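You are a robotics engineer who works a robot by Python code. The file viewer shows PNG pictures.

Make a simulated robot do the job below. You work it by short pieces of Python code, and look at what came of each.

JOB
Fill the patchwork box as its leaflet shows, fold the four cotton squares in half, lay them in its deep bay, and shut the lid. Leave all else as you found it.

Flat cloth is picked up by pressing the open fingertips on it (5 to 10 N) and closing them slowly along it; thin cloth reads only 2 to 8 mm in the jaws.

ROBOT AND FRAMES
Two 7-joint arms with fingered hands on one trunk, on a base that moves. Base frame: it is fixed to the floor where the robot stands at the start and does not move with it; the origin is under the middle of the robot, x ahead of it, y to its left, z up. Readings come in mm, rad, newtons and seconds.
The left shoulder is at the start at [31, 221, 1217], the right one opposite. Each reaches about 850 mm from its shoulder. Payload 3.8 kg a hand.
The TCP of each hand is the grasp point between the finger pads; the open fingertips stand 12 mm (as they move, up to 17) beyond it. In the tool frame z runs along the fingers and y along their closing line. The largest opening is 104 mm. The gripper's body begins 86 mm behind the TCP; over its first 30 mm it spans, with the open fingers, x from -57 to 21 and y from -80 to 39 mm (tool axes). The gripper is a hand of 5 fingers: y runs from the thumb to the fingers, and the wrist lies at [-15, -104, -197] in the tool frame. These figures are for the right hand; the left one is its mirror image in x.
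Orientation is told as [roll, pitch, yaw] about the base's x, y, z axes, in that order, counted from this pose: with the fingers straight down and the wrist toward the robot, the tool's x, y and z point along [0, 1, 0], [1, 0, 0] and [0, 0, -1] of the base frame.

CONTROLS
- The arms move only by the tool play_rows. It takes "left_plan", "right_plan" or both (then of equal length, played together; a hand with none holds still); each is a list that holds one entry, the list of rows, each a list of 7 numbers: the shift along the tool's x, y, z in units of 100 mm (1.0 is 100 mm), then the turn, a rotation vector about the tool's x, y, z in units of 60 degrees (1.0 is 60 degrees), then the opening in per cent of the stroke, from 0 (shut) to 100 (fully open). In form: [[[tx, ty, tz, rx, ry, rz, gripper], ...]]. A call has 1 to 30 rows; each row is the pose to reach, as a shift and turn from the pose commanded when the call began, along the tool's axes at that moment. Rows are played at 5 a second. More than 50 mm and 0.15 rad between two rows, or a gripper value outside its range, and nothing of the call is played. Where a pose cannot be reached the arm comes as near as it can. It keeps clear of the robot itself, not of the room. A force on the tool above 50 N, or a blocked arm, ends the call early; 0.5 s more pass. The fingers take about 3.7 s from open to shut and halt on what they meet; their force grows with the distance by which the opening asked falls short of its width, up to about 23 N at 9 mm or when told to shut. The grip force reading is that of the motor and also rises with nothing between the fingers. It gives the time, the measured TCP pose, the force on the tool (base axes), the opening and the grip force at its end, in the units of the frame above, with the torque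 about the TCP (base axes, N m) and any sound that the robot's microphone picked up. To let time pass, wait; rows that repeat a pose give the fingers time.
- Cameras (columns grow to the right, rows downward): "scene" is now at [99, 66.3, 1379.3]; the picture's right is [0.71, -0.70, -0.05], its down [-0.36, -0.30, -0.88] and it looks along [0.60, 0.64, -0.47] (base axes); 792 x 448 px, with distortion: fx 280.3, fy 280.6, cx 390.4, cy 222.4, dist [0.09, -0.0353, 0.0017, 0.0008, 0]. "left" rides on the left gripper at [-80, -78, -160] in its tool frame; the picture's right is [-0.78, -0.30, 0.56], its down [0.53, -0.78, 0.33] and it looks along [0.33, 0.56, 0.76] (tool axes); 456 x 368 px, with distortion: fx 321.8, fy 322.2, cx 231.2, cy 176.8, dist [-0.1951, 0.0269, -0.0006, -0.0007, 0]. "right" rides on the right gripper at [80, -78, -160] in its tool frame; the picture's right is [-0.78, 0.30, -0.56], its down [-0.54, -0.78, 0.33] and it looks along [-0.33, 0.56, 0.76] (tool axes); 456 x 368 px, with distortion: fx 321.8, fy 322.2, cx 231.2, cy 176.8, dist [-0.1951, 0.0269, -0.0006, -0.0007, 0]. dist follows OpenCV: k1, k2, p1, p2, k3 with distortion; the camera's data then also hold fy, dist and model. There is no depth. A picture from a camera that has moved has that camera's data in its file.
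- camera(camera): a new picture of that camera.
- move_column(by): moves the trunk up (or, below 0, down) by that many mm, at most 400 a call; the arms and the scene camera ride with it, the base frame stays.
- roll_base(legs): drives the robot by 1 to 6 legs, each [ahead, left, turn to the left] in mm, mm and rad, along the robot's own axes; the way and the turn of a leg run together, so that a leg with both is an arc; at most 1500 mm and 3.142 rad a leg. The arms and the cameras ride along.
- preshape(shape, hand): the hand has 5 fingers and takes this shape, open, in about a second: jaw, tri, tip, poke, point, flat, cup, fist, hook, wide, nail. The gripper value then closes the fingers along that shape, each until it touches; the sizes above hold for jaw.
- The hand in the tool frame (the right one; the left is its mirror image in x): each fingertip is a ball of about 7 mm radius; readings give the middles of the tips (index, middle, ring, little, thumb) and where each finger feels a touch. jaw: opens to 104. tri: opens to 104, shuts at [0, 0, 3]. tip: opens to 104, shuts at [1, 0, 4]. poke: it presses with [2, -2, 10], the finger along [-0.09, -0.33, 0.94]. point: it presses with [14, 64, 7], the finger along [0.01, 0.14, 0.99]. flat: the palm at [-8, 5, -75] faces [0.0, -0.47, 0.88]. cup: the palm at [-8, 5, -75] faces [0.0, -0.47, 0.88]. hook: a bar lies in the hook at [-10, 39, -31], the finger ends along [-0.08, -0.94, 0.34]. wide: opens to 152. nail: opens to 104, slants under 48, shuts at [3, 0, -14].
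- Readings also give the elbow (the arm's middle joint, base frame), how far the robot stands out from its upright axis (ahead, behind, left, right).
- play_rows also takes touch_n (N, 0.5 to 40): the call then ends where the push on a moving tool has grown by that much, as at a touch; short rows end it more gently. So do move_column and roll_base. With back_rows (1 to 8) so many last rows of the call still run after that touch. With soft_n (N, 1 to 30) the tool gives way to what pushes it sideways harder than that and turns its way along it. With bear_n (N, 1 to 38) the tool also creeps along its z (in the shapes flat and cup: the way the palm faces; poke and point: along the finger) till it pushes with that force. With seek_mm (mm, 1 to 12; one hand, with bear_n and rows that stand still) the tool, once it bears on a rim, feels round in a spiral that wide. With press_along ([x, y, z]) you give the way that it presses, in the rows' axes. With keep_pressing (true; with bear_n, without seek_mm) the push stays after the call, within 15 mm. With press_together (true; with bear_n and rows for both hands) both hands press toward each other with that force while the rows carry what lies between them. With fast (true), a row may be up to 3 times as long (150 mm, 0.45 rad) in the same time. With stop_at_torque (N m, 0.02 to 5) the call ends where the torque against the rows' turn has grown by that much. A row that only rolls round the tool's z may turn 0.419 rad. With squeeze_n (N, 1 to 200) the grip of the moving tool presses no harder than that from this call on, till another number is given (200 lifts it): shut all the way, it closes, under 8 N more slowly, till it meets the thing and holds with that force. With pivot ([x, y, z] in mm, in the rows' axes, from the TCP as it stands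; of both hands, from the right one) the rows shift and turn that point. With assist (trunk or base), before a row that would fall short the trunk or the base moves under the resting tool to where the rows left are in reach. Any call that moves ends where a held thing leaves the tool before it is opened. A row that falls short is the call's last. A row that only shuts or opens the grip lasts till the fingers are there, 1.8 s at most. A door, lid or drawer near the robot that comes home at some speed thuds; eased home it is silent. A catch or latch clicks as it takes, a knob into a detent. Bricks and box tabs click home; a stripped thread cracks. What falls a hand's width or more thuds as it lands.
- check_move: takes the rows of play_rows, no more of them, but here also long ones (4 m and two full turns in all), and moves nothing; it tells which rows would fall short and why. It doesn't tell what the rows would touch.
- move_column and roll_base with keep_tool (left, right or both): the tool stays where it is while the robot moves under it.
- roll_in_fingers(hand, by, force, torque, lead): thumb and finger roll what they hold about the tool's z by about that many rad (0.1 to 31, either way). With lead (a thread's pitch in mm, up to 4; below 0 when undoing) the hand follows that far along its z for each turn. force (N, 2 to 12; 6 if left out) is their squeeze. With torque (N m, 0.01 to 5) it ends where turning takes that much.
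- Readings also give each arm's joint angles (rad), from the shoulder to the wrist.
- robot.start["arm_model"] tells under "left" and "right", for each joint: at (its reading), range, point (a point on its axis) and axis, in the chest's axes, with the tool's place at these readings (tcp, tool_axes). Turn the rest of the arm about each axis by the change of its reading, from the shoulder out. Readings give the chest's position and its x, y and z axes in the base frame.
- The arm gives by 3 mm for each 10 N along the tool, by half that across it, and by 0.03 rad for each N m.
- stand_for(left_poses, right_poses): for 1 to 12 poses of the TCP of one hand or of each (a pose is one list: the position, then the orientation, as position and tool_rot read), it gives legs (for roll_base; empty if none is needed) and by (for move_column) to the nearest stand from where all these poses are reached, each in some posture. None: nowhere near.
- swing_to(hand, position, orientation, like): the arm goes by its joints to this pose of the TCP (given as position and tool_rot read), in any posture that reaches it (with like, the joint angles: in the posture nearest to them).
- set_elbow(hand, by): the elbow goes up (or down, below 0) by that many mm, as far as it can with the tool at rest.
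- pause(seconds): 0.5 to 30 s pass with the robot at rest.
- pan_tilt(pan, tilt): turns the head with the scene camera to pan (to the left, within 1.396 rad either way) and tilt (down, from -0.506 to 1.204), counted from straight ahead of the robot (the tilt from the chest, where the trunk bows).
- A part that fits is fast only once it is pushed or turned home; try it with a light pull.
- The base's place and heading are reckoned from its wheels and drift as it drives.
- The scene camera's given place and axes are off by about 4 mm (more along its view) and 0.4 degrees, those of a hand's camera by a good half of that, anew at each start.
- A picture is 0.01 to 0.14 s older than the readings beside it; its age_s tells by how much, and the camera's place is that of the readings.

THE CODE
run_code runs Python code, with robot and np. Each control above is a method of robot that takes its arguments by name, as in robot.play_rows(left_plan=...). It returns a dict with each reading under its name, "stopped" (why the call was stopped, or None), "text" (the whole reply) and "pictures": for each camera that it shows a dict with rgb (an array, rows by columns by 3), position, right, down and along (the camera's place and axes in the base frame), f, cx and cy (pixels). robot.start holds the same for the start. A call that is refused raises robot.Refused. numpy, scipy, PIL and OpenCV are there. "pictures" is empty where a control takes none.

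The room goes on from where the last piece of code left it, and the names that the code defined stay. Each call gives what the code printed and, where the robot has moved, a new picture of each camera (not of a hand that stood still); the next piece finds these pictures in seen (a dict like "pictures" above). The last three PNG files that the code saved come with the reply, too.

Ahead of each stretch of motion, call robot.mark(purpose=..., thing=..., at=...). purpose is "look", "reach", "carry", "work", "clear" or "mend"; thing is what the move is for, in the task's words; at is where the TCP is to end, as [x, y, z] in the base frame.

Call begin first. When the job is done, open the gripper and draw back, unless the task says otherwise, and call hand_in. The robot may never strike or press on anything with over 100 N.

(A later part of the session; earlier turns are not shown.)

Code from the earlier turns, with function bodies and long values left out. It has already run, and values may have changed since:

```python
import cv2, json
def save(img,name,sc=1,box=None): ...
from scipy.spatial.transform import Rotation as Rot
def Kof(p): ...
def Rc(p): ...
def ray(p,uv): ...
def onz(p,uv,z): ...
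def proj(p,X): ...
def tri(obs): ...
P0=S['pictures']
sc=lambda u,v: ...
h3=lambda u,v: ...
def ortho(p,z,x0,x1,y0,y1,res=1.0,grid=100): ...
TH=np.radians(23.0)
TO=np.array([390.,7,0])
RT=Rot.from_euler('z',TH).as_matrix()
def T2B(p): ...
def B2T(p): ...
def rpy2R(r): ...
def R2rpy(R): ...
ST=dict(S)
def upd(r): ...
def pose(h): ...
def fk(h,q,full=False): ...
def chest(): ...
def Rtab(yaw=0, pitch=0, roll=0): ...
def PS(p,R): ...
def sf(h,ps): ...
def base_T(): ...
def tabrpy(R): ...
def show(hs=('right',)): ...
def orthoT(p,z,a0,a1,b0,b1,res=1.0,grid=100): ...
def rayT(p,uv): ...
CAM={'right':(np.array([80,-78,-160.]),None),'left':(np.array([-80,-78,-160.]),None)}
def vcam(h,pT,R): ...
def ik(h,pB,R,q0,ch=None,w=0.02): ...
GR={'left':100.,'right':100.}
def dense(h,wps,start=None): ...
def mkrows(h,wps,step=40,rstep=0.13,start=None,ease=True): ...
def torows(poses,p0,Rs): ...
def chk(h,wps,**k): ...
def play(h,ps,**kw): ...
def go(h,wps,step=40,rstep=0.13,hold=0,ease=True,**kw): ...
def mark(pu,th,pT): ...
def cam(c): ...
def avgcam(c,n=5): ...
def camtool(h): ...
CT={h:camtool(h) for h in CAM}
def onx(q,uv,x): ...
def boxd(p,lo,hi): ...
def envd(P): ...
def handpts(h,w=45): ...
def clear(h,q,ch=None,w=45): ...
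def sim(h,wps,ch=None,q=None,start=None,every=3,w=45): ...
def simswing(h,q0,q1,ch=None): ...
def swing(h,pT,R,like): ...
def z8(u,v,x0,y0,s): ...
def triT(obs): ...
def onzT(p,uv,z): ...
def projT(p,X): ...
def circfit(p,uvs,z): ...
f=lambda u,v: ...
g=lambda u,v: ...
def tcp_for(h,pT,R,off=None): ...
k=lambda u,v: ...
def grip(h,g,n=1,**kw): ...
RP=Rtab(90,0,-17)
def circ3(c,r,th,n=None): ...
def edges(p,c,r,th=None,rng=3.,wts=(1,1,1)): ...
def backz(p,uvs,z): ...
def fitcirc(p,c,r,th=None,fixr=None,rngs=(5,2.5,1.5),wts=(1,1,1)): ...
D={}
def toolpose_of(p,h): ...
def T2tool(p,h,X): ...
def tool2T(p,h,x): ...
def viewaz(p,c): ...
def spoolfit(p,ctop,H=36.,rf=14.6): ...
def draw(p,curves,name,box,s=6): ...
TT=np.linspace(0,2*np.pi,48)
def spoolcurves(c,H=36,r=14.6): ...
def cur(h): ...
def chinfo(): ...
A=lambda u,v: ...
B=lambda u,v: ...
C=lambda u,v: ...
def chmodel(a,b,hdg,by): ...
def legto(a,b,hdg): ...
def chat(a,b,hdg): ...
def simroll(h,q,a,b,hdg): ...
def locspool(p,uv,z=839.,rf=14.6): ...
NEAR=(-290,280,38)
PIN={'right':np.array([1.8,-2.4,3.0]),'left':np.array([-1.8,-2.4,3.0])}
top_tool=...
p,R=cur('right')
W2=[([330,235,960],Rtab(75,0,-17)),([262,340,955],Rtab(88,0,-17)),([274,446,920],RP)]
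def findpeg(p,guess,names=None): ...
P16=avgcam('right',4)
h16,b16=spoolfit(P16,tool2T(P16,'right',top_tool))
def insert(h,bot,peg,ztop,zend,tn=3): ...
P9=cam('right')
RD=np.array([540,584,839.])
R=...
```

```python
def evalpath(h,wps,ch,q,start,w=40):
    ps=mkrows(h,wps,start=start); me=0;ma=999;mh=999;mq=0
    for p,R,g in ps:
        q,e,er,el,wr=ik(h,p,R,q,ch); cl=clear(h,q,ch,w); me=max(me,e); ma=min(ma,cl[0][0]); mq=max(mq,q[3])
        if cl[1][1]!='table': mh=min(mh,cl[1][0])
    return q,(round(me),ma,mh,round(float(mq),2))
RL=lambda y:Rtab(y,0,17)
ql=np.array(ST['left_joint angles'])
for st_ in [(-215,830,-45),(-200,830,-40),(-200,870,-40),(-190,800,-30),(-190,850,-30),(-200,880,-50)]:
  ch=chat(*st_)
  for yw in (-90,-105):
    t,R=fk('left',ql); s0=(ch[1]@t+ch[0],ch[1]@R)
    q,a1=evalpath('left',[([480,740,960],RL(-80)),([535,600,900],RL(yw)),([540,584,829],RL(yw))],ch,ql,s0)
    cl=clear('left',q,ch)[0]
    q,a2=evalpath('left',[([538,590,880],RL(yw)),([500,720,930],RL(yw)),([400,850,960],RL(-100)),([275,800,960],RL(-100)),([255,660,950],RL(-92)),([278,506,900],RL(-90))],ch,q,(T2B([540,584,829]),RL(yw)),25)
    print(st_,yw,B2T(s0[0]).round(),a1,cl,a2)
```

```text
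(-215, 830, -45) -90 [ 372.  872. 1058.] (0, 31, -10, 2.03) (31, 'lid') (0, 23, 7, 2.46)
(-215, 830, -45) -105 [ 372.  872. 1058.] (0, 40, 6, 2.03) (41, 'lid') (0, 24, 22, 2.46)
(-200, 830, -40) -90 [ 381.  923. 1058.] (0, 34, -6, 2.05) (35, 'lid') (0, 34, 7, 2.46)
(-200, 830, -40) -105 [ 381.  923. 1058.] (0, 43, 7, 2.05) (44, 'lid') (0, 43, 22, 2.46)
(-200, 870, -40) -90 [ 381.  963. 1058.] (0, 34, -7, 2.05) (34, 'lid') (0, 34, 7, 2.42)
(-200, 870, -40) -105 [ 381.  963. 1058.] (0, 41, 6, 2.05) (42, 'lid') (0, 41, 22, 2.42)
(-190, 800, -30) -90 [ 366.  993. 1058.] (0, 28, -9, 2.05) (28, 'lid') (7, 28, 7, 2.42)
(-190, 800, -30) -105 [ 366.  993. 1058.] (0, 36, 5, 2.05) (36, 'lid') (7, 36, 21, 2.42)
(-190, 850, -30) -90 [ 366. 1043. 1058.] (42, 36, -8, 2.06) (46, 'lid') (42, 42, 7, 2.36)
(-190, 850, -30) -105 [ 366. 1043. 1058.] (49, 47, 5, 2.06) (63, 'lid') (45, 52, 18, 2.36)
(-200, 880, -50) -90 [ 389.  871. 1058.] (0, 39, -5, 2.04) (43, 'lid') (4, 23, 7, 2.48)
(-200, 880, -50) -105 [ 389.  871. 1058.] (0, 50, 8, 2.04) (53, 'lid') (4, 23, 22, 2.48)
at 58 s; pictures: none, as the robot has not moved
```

```python
for st_ in [(-215,830,-45),(-230,860,-45),(-215,860,-40),(-240,880,-50),(-215,880,-42)]:
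  ch=chat(*st_)
  for yw in (-105,-112):
    t,R=fk('left',ql); s0=(ch[1]@t+ch[0],ch[1]@R)
    q,a1=evalpath('left',[([530,800,960],RL(-85)),([548,620,915],RL(yw)),([540,584,829],RL(yw))],ch,ql,s0)
    cl=clear('left',q,ch)[0]
    q,a2=evalpath('left',[([545,590,880],RL(yw)),([545,720,930],RL(yw)),([450,820,950],RL(-115)),([290,775,950],RL(-120)),([258,650,945],RL(-100)),([278,506,900],RL(-90))],ch,q,(T2B([540,584,829]),RL(yw)),25)
    print(st_,yw,B2T(s0[0]).round(),a1,cl,a2,q.round(2))
```

```text
(-215, 830, -45) -105 [ 372.  872. 1058.] (0, 40, 50, 2.0) (40, 'lid') (0, 40, 22, 2.35) [-0.43  2.54  0.64  1.95  1.58 -0.51  0.4 ]
(-215, 830, -45) -112 [ 372.  872. 1058.] (0, 40, 63, 2.01) (40, 'lid') (0, 39, 22, 2.35) [-0.43  2.54  0.64  1.95  1.58 -0.51  0.4 ]
(-230, 860, -45) -105 [ 357.  902. 1058.] (0, 30, 49, 2.01) (30, 'lid') (0, 29, 22, 2.26) [-0.59  2.54  0.79  1.8   1.59 -0.59  0.31]
(-230, 860, -45) -112 [ 357.  902. 1058.] (0, 24, 62, 2.01) (24, 'lid') (0, 23, 22, 2.26) [-0.59  2.54  0.79  1.8   1.59 -0.59  0.31]
(-215, 860, -40) -105 [ 366.  953. 1058.] (0, 32, 49, 2.01) (32, 'lid') (0, 31, 22, 2.25) [ 1.38  0.5  -0.9   1.75  0.88 -1.43  0.  ]
(-215, 860, -40) -112 [ 366.  953. 1058.] (0, 26, 61, 2.01) (26, 'lid') (0, 24, 22, 2.25) [ 1.38  0.5  -0.9   1.75  0.88 -1.43  0.  ]
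(-240, 880, -50) -105 [ 349.  871. 1058.] (0, 28, 50, 2.01) (28, 'lid') (0, 27, 22, 2.25) [-0.49  2.54  0.62  1.79  1.67 -0.52  0.29]
(-240, 880, -50) -112 [ 349.  871. 1058.] (0, 20, 63, 2.01) (20, 'lid') (0, 19, 22, 2.25) [-0.49  2.54  0.62  1.79  1.67 -0.52  0.29]
(-215, 880, -42) -105 [ 369.  953. 1058.] (0, 33, 49, 2.01) (33, 'lid') (0, 32, 22, 2.24) [ 1.38  0.49 -0.9   1.71  0.87 -1.42  0.  ]
(-215, 880, -42) -112 [ 369.  953. 1058.] (0, 25, 61, 2.01) (25, 'lid') (0, 22, 22, 2.24) [ 1.38  0.49 -0.9   1.71  0.87 -1.42  0.  ]
at 58 s; pictures: none, as the robot has not moved
```

```python
p,R=cur('right')
mark('clear','orange spool',[310,190,975])
grip('right',29)
W=[(p+[-2,1,28],R,29),([260,420,945],R,36),([262,320,965],Rtab(85,0,-17),48),([310,190,975],Rtab(62,0,-17),48)]
sim('right',W,w=35)
go('right',W); show(('right','left'))
qr=np.array(ST['right_joint angles']); ql=np.array(ST['left_joint angles'])
LEFT=(-212,835,-43); print(legto(*LEFT))
def simarc(leg,hs=('right','left')):
    x,y,th=ST['robot x, y, heading']
    for s in np.linspace(.2,1,5):
        w=leg[2]*s; V=np.array([[np.sin(w),-(1-np.cos(w))],[1-np.cos(w),np.sin(w)]])/w if abs(w)>1e-6 else np.eye(2)
        d=Rot.from_euler('z',th).as_matrix()[:2,:2]@V@(np.array(leg[:2])*s); b=B2T([x+d[0],y+d[1],0]); hdg=np.degrees(th+w-TH); ch=chat(b[0],b[1],hdg)
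        out=[]
        for h in hs:
            q=np.array(ST[h+'_joint angles']); t,R=fk(h,q); out.append((B2T(ch[1]@t+ch[0]).round().tolist(),clear(h,q,ch,100)))
        print(b[:2].round(),round(hdg),out)
simarc(legto(*LEFT))
```

```text
0 [276. 452. 890.] e0 el [174.  37. 989.] ((61, 'lid'), (22, 'box', 1)) [1.23, 1.13, -0.8, 2.05, 1.26, -1.19, -0.18]
3 [260. 380. 957.] e0 el [ 144.  -24. 1036.] ((97, 'lid'), (49, 'lid', 10)) [1.26, 1.4, -0.65, 2.19, 1.52, -1.23, -0.19]
6 [271. 271. 970.] e0 el [  37. -101. 1122.] ((155, 'lid'), (59, 'lid', 4)) [1.24, 1.95, -0.7, 2.29, 1.82, -0.97, -0.29]
9 [310. 190. 975.] e0 el [ -11. -113. 1142.] ((196, 'lid'), (106, 'lid', 5)) [1.28, 2.14, -0.82, 2.21, 1.84, -0.92, -0.28]
stopped: None | t 62.1 | base (array([-288.25,  280.42]), np.float64(38.5)) | chest [-254.65  305.05 1062.3 ] | travel [-141.0, 315.0]
right [310.83 189.95 975.4 ] ypr [ 62.2   -0.29 -17.02] w 47.2 gf 0.0 F [0.08 0.18 0.1 ] elbow [  -8.48 -114.92 1132.8 ] q [1.33, 2.117, -0.846, 2.208, 1.822, -0.948, -0.279]
left [-264.02  869.05 1058.  ] ypr [38.31  0.    0.23] w 103.7 gf 0.0 F [ 0.04  0.09 -0.1 ] elbow [-501.38  746.23  969.1 ] q [0.508, 1.183, 0.747, 2.049, 1.379, -2.011, 0.215]
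[59.481242418519, 607.0739451115655, -1.423065850398866]
[-339.  391.] 22 [([210.0, 135.0, 975.0], ((250, 'box'), (162, 'table', 0))), ([-151.0, 949.0, 1058.0], ((363, 'box'), (264, 'table', 0)))]
[-357.  511.] 6 [([99.0, 112.0, 975.0], ((284, 'box'), (162, 'table', 0))), ([-20.0, 994.0, 1058.0], ((259, 'table'), (247, 'table', 0)))]
[-341.  632.] -10 [([-15.0, 120.0, 975.0], ((297, 'table'), (162, 'table', 0))), ([119.0, 1000.0, 1058.0], ((140, 'table'), (247, 'table', 0)))]
[-291.  742.] -27 [([-122.0, 160.0, 975.0], ((321, 'box'), (174, 'table', 0))), ([254.0, 967.0, 1058.0], ((97, 'table'), (193, 'lid', 3)))]
[-212.  835.] -43 [([-214.0, 229.0, 975.0], ((325, 'box'), (223, 'table', 3))), ([374.0, 898.0, 1058.0], ((97, 'table'), (115, 'lid', 5)))]
at 62 s; pictures: scene, right
```

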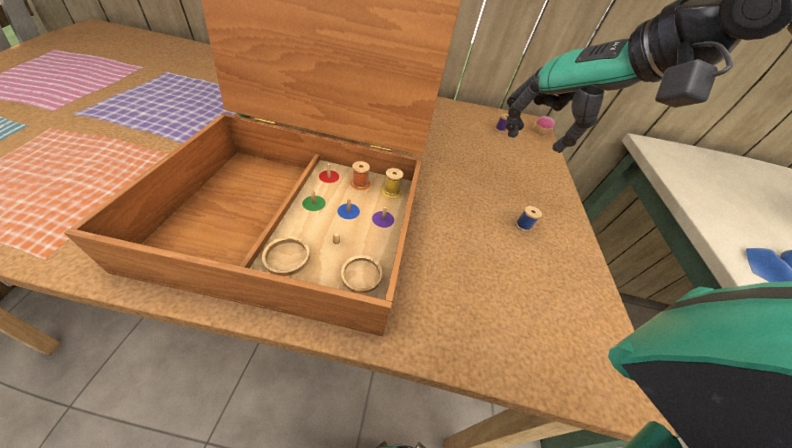

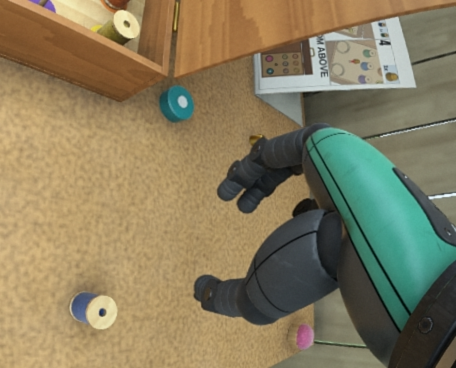

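```python
mark('reach','red spool',[540,584,829])
r=upd(robot.preshape(shape='tri',hand='left'))
r=upd(robot.roll_base(legs=[legto(*LEFT)])); show(('left','right'))
r=upd(robot.pan_tilt(pan=0.45,tilt=0.4))
P17={'left':avgcam('left',3),'scene':avgcam('scene',3)}
save(P17['left']['rgb'],'a.png',3); save(P17['scene']['rgb'],'b.png',2)
```

```text
stopped: None | t 67.0 | base (array([-209.96,  828.28]), np.float64(-43.2)) | chest [-177.69  797.31 1062.3 ] | travel [-142.0, 315.0]
left [ 379.19  889.23 1058.4 ] ypr [-43.34   0.     0.29] w 102.1 gf 0.0 F [0.13 0.05 0.  ] elbow [ 223.14 1106.91  968.9 ] q [0.508, 1.183, 0.747, 2.049, 1.379, -2.011, 0.215]
right [-208.64  220.99  975.3 ] ypr [-19.33  -0.23 -17.07] w 47.2 gf 0.1 F [ 0.2 -0.3  0. ] elbow [-556.91  492.56 1133.2 ] q [1.33, 2.117, -0.845, 2.208, 1.82, -0.949, -0.279]
at 69 s; pictures: scene, right, left, a.png, b.png
```

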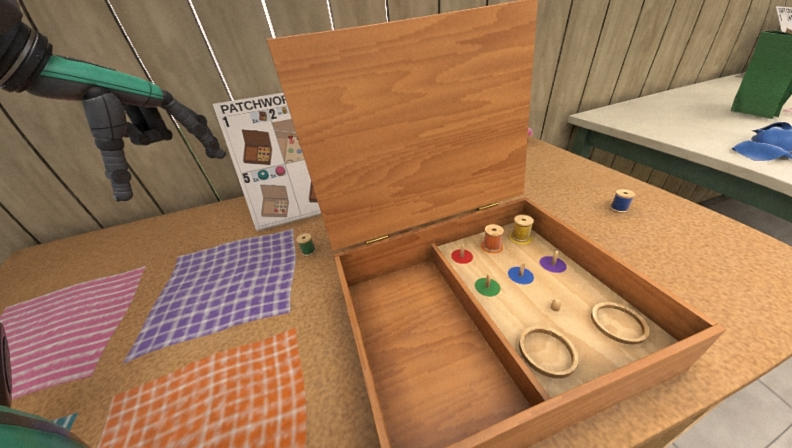

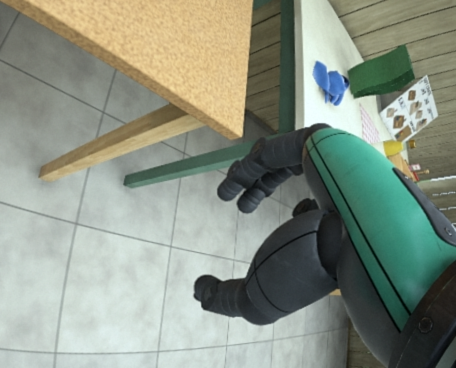

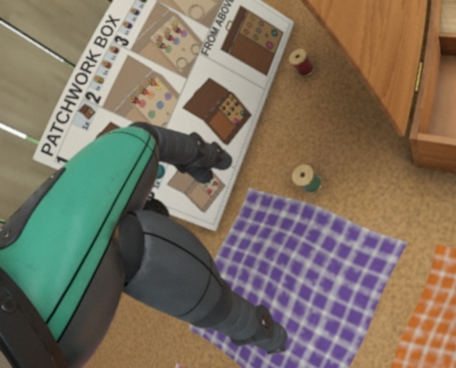

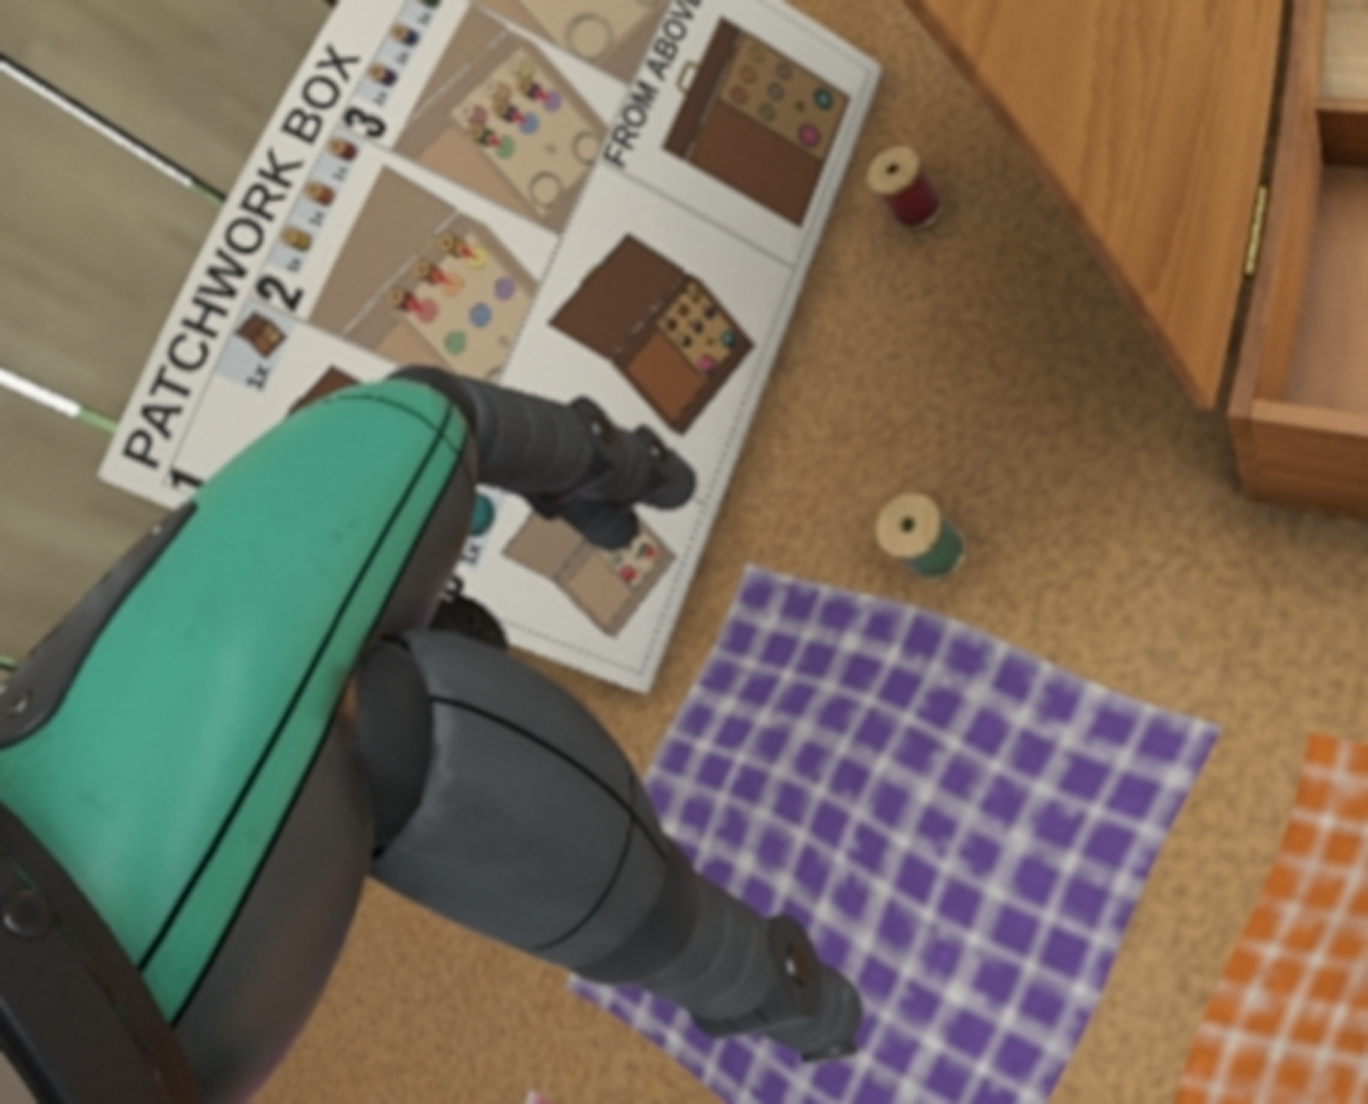

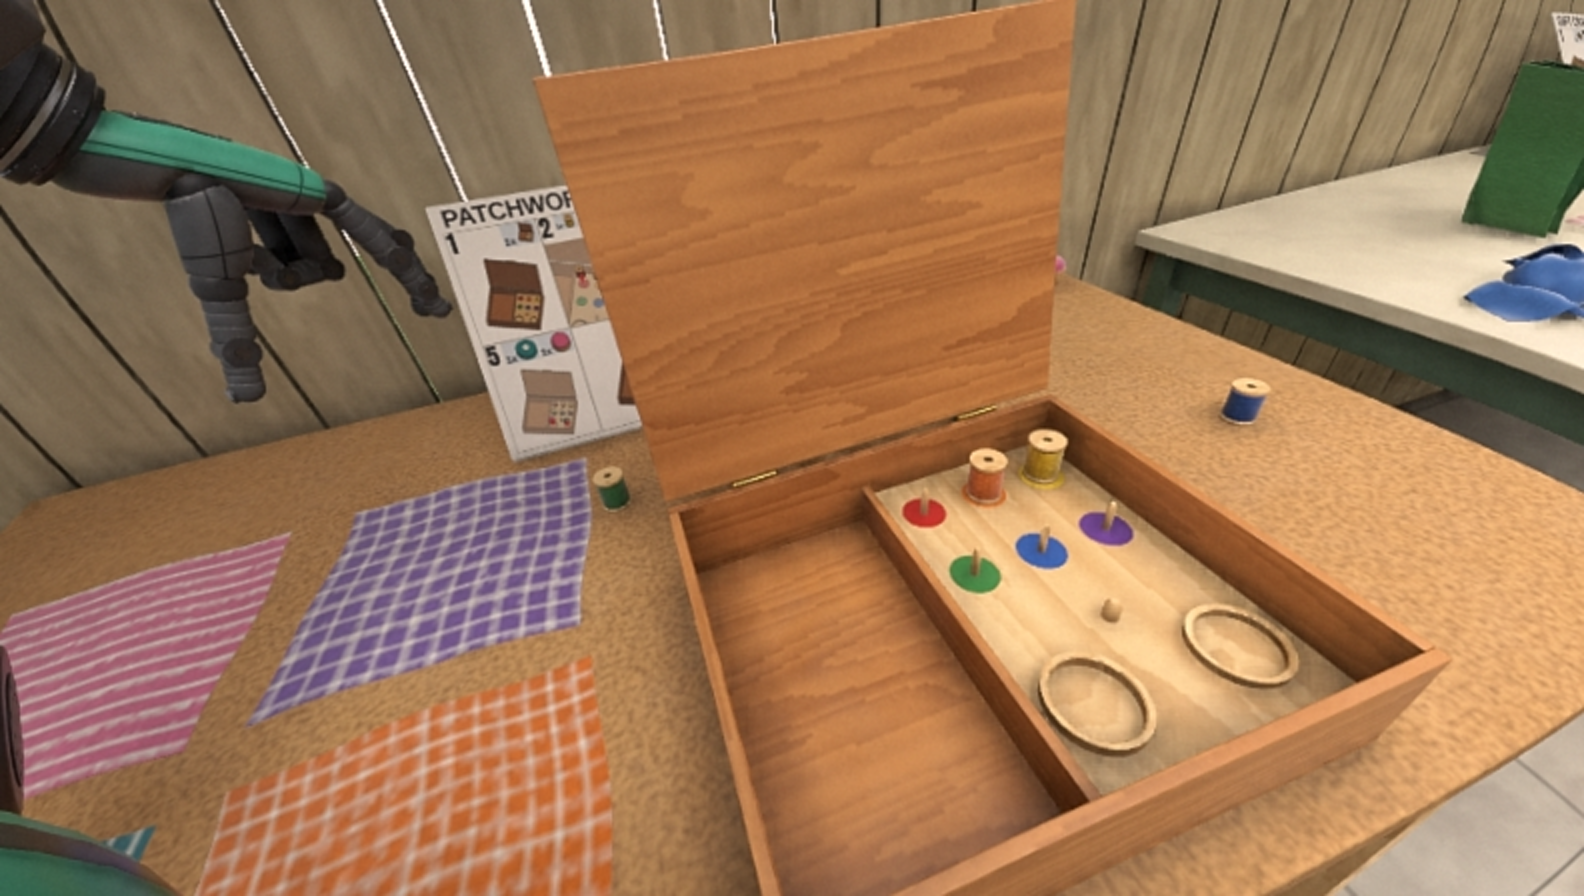

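```python
pl=P17['left']; ps_=P17['scene']; h2=lambda u,v:((u+.5)/2-.5,(v+.5)/2-.5)
print('red',locspool(pl,h3(892,169))); print('green',locspool(pl,h3(908,525)), triT([(pl,h3(908,525)),(ps_,h2(608,474))]))
print('lid hinge L',triT([(pl,h3(1205,406)),(ps_,h2(666,500))]),'box BL',triT([(pl,h3(1231,418)),(ps_,h2(671,512))]),onzT(pl,h3(1243,497),800))
print('leaf',onzT(pl,h3(880,67),800),onzT(pl,h3(648,693),800),triT([(pl,h3(98,475)),(ps_,h2(427,208))]))
o,d=rayT(ps_,h2(535,78)); print([ (o+d*(b-o[1])/d[1]) for b in (715,720,725)]); o,d=rayT(ps_,h2(1076,0)); print(o+d*(345-o[1])/d[1])
for k_,uv in dict(red=(924,512),green=(975,574),blue=(1042,550),purple=(1106,528)).items(): print(k_,findpeg(ps_,onzT(ps_,h2(*uv),837)))
RD=locspool(pl,h3(892,169))[0]
RR=RL(-106)
W=[([500,810,975],RL(-80),60),([RD[0]+5,RD[1]+110,935],RL(-102),48),([RD[0]+2,RD[1]+22,900],RR,48)]
q=sim('left',W,every=2); sim('left',[(RD-[0,0,10],RR)],q=q,start=(T2B(W[-1][0]),RR))
```

```text
red (array([547.53, 596.49, 839.  ]), 14.91, array([541.69, 602.48, 846.87]))
green (array([469.44, 789.22, 839.  ]), 15.14, array([462.18, 792.63, 852.58])) (array([464.51, 791.38, 847.73]), [0.3, 0.3])
lid hinge L (array([343.58, 737.51, 891.16]), [0.8, 0.8]) box BL (array([335.48, 736.56, 883.32]), [0.4, 0.4]) [339.24 734.6  800.  ]
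leaf [613.8  483.82 800.  ] [605.18 904.66 800.  ] (array([ 733.21,  904.38, 1071.62]), [1.2, 1.2])
[array([-244.46,  715.  , 1203.71]), array([-103.94,  720.  , 1199.64]), array([  36.57,  725.  , 1195.58])]
[ 417.4   345.   1181.12]
red (array([290.54, 523.23, 837.  ]), 18.69, 0.07, 72, array([278.37, 530.63, 850.41]))
green (array([214.71, 522.56, 837.  ]), 18.69, 0.09, 72, array([205.45, 529.91, 850.27]))
blue (array([215.43, 462.48, 837.  ]), 18.59, 0.07, 72, array([207.4 , 470.76, 848.49]))
purple (array([216.23, 402.5 , 837.  ]), 18.75, 0.06, 70, array([206.06, 415.36, 851.51]))
0 [ 393.  887. 1049.] e0 el [ 222. 1105.  964.] ((92, 'table'), (116, 'lid', 5)) [0.49, 1.17, 0.73, 2.02, 1.36, -1.97, 0.11]
2 [ 441.  865. 1017.] e0 el [ 223. 1104.  962.] ((90, 'table'), (109, 'lid', 13)) [0.48, 1.17, 0.6, 1.91, 1.34, -1.77, -0.2]
4 [483. 828. 987.] e0 el [ 230. 1103.  982.] ((110, 'table'), (105, 'lid', 13)) [0.56, 1.25, 0.33, 1.77, 1.41, -1.55, -0.48]
6 [524. 778. 960.] e0 el [ 257. 1062.  989.] ((117, 'table'), (102, 'lid', 17)) [1.0, 1.19, -0.19, 1.53, 1.46, -1.47, -0.79]
8 [552. 709. 936.] e0 el [283. 980. 983.] ((111, 'table'), (88, 'lid', 17)) [1.3, 0.92, -0.38, 1.19, 1.38, -1.54, -1.1]
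10 [551. 635. 907.] e0 el [286. 925. 981.] ((73, 'lid'), (64, 'lid', 17)) [1.39, 0.75, -0.47, 1.04, 1.3, -1.47, -1.17]
11 [550. 618. 900.] e0 el [285. 912. 981.] ((62, 'lid'), (63, 'lid', 17)) [1.41, 0.7, -0.49, 0.99, 1.29, -1.46, -1.18]
0 [549. 607. 865.] e0 el [281. 909. 967.] ((57, 'lid'), (51, 'table', 0)) [1.35, 0.68, -0.5, 0.98, 1.28, -1.39, -1.2]
1 [548. 596. 829.] e0 el [277. 902. 955.] ((53, 'lid'), (16, 'table', 0)) [1.31, 0.65, -0.51, 0.95, 1.27, -1.32, -1.24]
at 69 s; pictures: none, as the robot has not moved
```

```python
def shiftframe(da,db,dth=0,about=(240,450)):
    # things now read at old+(da,db), turned by dth degrees about 'about'
    global TO,TH,RT
    pb=T2B([about[0]+da,about[1]+db,0]); TH=TH+np.radians(dth); RT=Rot.from_euler('z',TH).as_matrix(); TO=pb-RT@np.array([about[0],about[1],0.])
shiftframe(11,14)
RD=locspool(pl,h3(892,169))[0]; print(RD)
RR=RL(-106)
W=[([490,796,975],RL(-80),60),([RD[0]+5,RD[1]+110,935],RL(-102),48),([RD[0]+1,RD[1]+18,895],RR,48)]
sim('left',W,every=4)
mark('reach','red spool',RD-[0,0,10])
go('left',W); show(('left',)); print(clear('left',np.array(ST['left_joint angles'])))
P18=avgcam('left',3); c,r_,c2=locspool(P18,projT(P18,RD)[0]); print(c,r_,c2,triT([(pl,projT(pl,RD)[0]),(P18,projT(P18,c)[0])]))
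draw(P18,spoolcurves(c),'a.png',(150,140,360,320),6)
```

```text
[536.53 582.49 839.  ]
0 [ 381.  874. 1049.] e0 el [ 211. 1091.  964.] ((92, 'table'), (99, 'lid', 5)) [0.49, 1.17, 0.73, 2.02, 1.36, -1.97, 0.12]
4 [466. 821. 992.] e0 el [ 218. 1089.  978.] ((106, 'table'), (88, 'lid', 13)) [0.54, 1.24, 0.38, 1.79, 1.4, -1.58, -0.44]
8 [537. 717. 944.] e0 el [267. 988. 982.] ((110, 'lid'), (73, 'lid', 17)) [1.23, 0.99, -0.33, 1.29, 1.39, -1.52, -1.01]
12 [538. 600. 895.] e0 el [274. 896. 979.] ((41, 'lid'), (53, 'lid', 17)) [1.4, 0.7, -0.49, 0.99, 1.28, -1.45, -1.18]
stopped: None | t 71.7 | base (array([-221.09,  814.23]), np.float64(-43.2)) | chest [-188.26  783.56 1062.1 ] | travel [-142.0, 315.0]
left [537.22 600.33 894.4 ] ypr [-105.79    0.11   16.9 ] w 50.8 gf 0.0 F [-0.26 -0.11  0.5 ] elbow [ 274.66  925.14 1123.9 ] q [-0.881, 2.321, 0.86, 0.997, 2.567, -0.92, -1.381]
((45, 'lid'), (52, 'lid', 17))
[538.05 581.49 839.  ] 14.46 [539.   580.27 837.22] (array([541.95, 576.69, 831.69]), [0.2, 0.2])
at 72 s; pictures: scene, left, a.png
```

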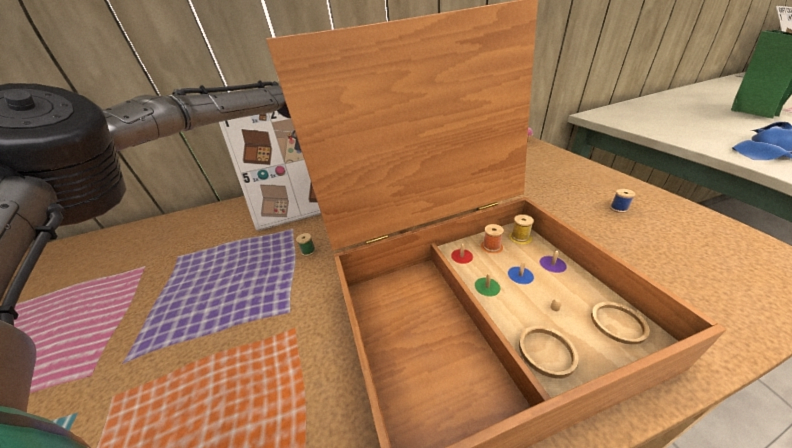

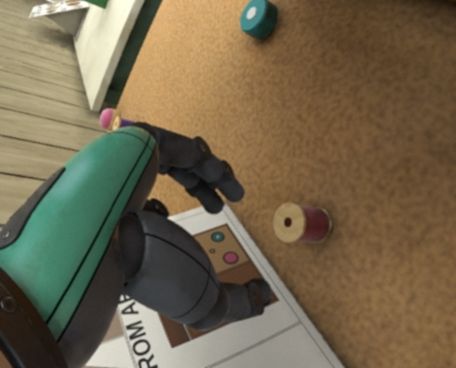

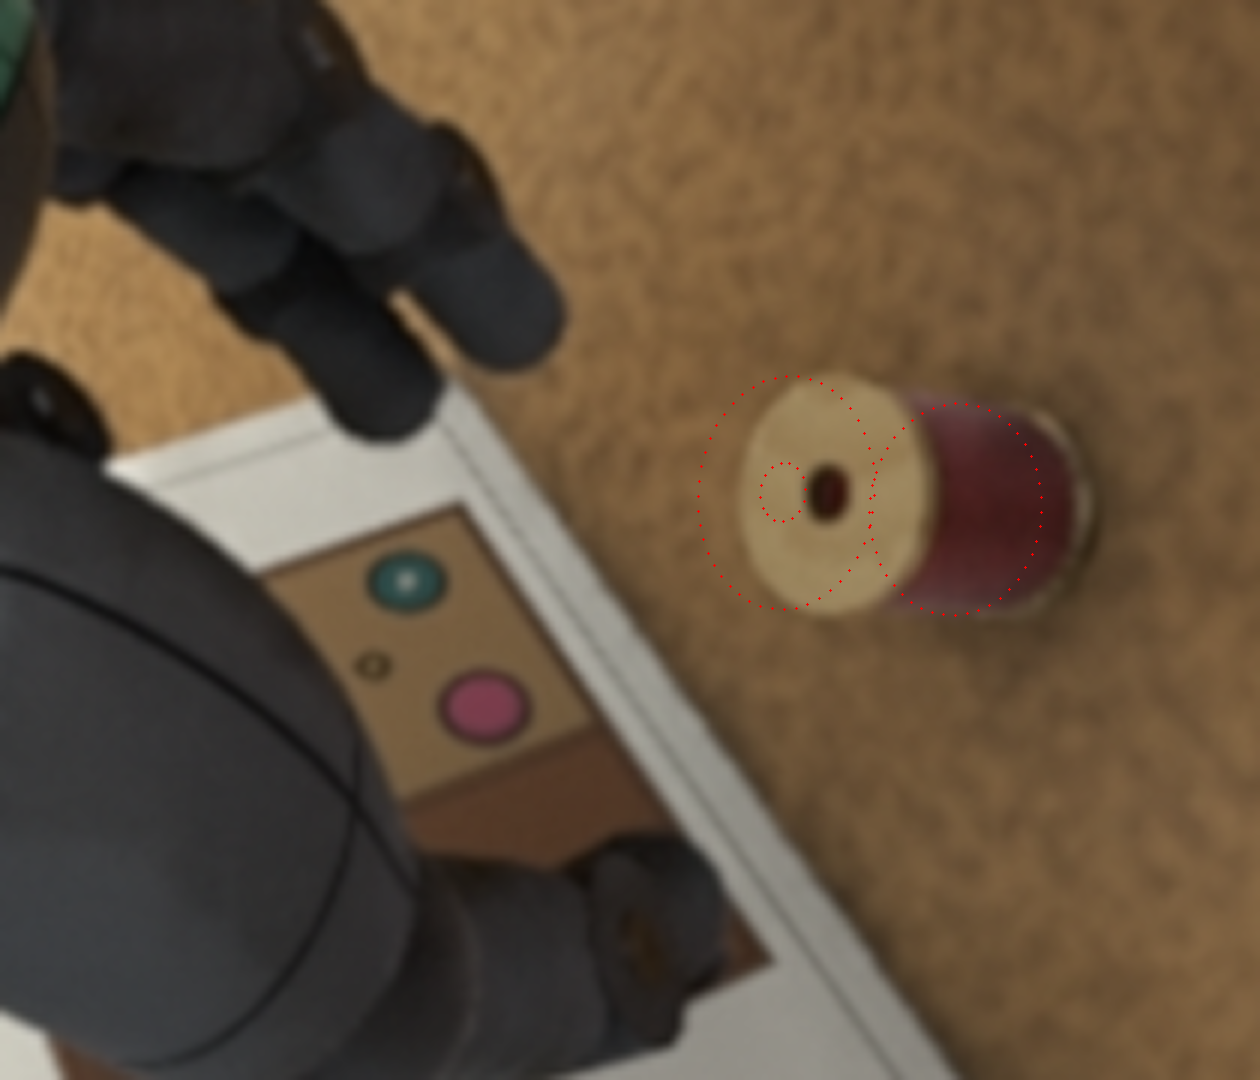

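```python
def findhole(p,uv,rad=14):
    g=p['rgb'].astype('f4').mean(2); s=cv2.GaussianBlur(g,(0,0),8)-cv2.GaussianBlur(g,(0,0),2.5)
    x,y=int(round(uv[0])),int(round(uv[1])); x0,y0=max(0,x-rad),max(0,y-rad); w=s[y0:y+rad+1,x0:x+rad+1]
    j,i=np.unravel_index(w.argmax(),w.shape); return (x0+i,y0+j)
uv=z8(828,493,150,140,6); print(uv,findhole(P18,projT(P18,RD)[0]))
c,r_,c2=locspool(P18,uv); print(c,r_,c2,triT([(pl,projT(pl,RD)[0]),(P18,projT(P18,c)[0])]))
tips=np.array(ST['left_fingertips']); print(tips,(proj(CT['left'],tips)-[150,140]+.5)*6)
p,R=pose('left'); print(CAM['left'][0],R.T@(P18['position']-p))
for z in (839,843,847):
    hh,bb=spoolfit(P18,onzT(P18,uv,z)); print(z,hh[0],bb)
draw(P18,spoolcurves(c),'a.png',(250,180,360,270),10)
```

```text
(287.58333333333337, 221.75) (np.int64(287), np.int64(222))
[533.32 586.99 839.  ] 14.72 [532.53 588.02 840.57] (array([525.42, 595.52, 854.13]), [1.3, 1.3])
[[ -7.9  31.6   3.8]
 [  9.1  32.4   2.8]
 [ 24.4  -7.  -54.7]
 [ 35.7  -7.9 -61.3]
 [  0.  -33.1   3.4]] [[ 511.35  294.97]
 [ 385.05  366.  ]
 [ -46.72  657.08]
 [-194.18  711.33]
 [ 650.53  889.24]]
[ -80.21  -77.98 -159.41] [ -80.48  -78.26 -159.53]
839 [533.32 586.99 839.  ] (array([531.13, 589.67, 803.  ]), np.float64(11.539671539115805), 0.14242153839462368, 21)
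843 [531.29 589.63 843.  ] (array([531.82, 589.05, 807.  ]), np.float64(14.93652703900681), 0.10281546734235913, 24)
847 [529.27 592.27 847.  ] (array([530.1 , 591.28, 811.  ]), np.float64(14.64159588302283), 0.09070083541215546, 27)
at 72 s; pictures: a.png
```

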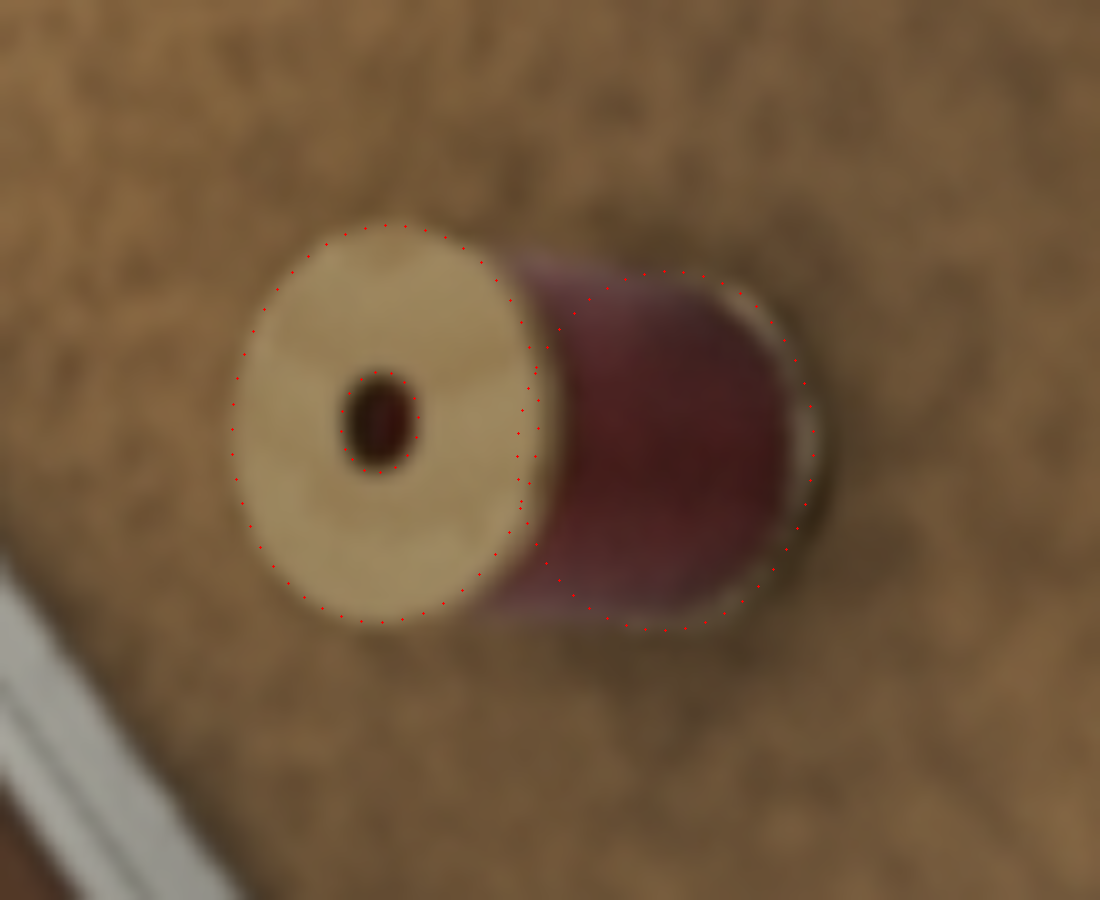

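```python
def fixl(p):
    p=dict(p); p['position']=np.array(p['position'])-1.1*np.array(p['down']); p['cy']=176.8+1.3; return p
def cam(c):
    p=robot.camera(camera=c)['pictures'][c]; return fixl(p) if c=='left' else p
P18=fixl(P18); p,R=pose('left'); CAM['left']=(R.T@(P18['position']-p),R.T@Rc(P18)); P0=dict(P0); P0['left']=fixl(P0['left']); CT['left']=camtool('left')
c,r_,c2=locspool(P18,uv,841); print(c,r_,c2); RD=c
g0=tcp_for('left',RD-[0,0,13.3],RR)
W=[(g0+[0,2,35],RR,48),(g0,RR,48)]; sim('left',W)
mark('reach','red spool',g0); go('left',W,step=25); show(('left',)); print(clear('left',np.array(ST['left_joint angles'])))
def check(h,guess,prev=None,name='a.png'):
    P=avgcam(h,3); c,r_,c2=locspool(P,findhole(P,projT(P,guess)[0]),guess[2]); print('spool',c,r_,c2)
    if prev is not None: print('tri',triT([(prev,projT(prev,guess)[0]),(P,projT(P,c)[0])]))
    print('in tool',T2tool(P,h,c-[0,0,13.3]),T2tool(P,h,c2-[0,0,13.3]),'want',PIN[h])
    draw(P,spoolcurves(c),name,(150,170,310,320),7); return P,c,c2
P19,c,c2=check('left',RD,P18)
```

```text
[530.84 586.88 841.  ] 14.59 [530.92 586.78 840.85]
0 [531. 586. 865.] e0 el [ 278.  916. 1114.] ((36, 'lid'), (52, 'lid', 17)) [-0.94, 2.34, 0.87, 1.01, 2.58, -0.85, -1.39]
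1 [531. 584. 831.] e0 el [ 280.  912. 1099.] ((37, 'lid'), (18, 'table', 0)) [-1.02, 2.35, 0.88, 1.0, 2.6, -0.8, -1.43]
stopped: None | t 72.8 | base (array([-221.09,  814.23]), np.float64(-43.2)) | chest [-188.21  783.43 1062.1 ] | travel [-142.0, 315.0]
left [531.86 584.13 831.8 ] ypr [-106.31    0.11   16.9 ] w 50.8 gf 0.0 F [-0.03 -0.32  0.3 ] elbow [ 280.79  911.68 1096.9 ] q [-1.023, 2.346, 0.897, 0.988, 2.588, -0.817, -1.436]
((37, 'lid'), (19, 'table', 0))
spool [528.82 587.53 841.  ] 14.22 [531.32 584.74 837.82]
tri (array([533.71, 582.56, 834.97]), [0.3, 0.3])
in tool [-4.52 -2.58  2.84] [-2.39 -0.6   6.81] want [-1.8 -2.4  3. ]
at 73 s; pictures: scene, left, a.png
```

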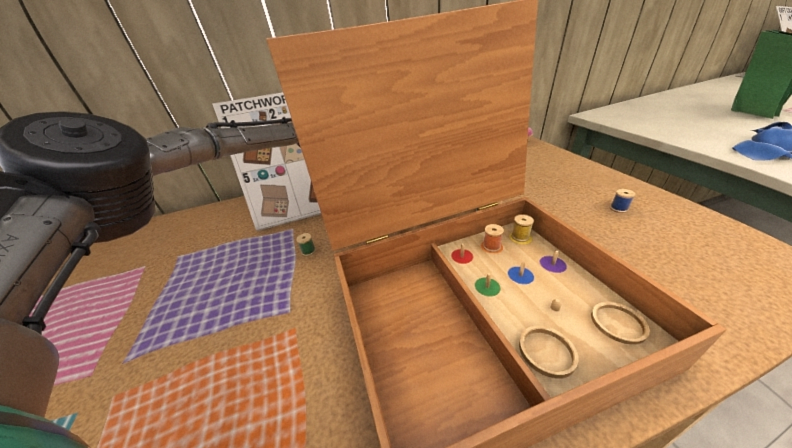

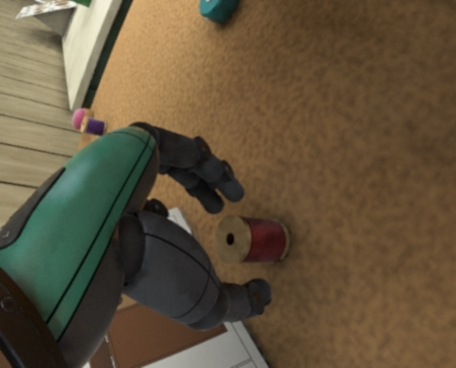

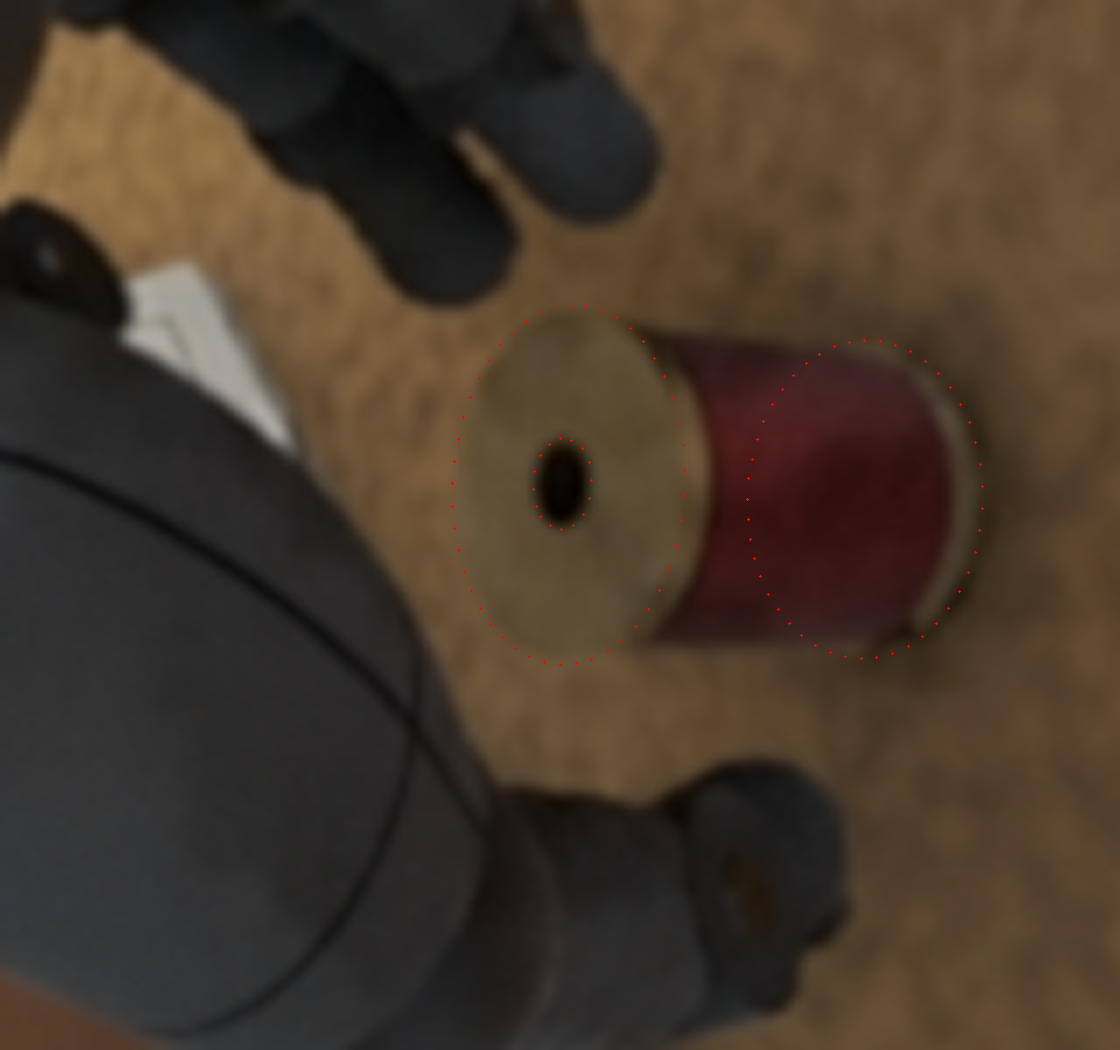

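```python
RD=np.array([531.6,584.5,837.5]); g0=tcp_for('left',RD-[0,0,13.3],RR)
go('left',[(g0,RR,44)],step=6)
def closeon(h,c,name='a.png'):
    r=grip(h,0,squeeze_n=8); show((h,)); print(r[h+'_fingertips'],r.get(h+'_touch'))
    P=avgcam(h,3); hh,bb=spoolfit(P,onzT(P,findhole(P,projT(P,c)[0]),c[2])); tt=T2tool(P,h,hh[0]); print(hh,bb,tt)
    draw(P,spoolcurves(hh[0]),name,(150,170,310,320),7); return P,tt
P20,top_tool=closeon('left',RD)
```

```text
stopped: None | t 75.4 | base (array([-221.09,  814.23]), np.float64(-43.2)) | chest [-188.26  783.56 1062.1 ] | travel [-142.0, 315.0]
left [531.21 582.35 827.5 ] ypr [-105.91    0.     17.42] w 21.0 gf 8.4 F [-0.21 -0.24  0.2 ] elbow [ 281.06  912.32 1097.  ] q [-1.026, 2.344, 0.894, 1.004, 2.581, -0.789, -1.428]
[[-9.0, 13.9, 4.0], [8.5, 16.6, 3.2], [24.6, -7.8, -60.9], [35.6, -7.8, -67.5], [-0.1, -20.0, 2.5]] [[-6.3, 9.5, 5.4], [8.3, 12.0, 2.4], None, None, [0.4, -16.0, 3.2]]
(array([532.19, 584.83, 837.5 ]), np.float64(3.4419086537210744), 0.020838497405447187, 72) (array([532.26, 585.64, 801.5 ]), np.float64(14.287618991765969), 0.04446419415027414, 31) [ 3.49 -2.71 -9.57]
at 75 s; pictures: scene, left, a.png
```

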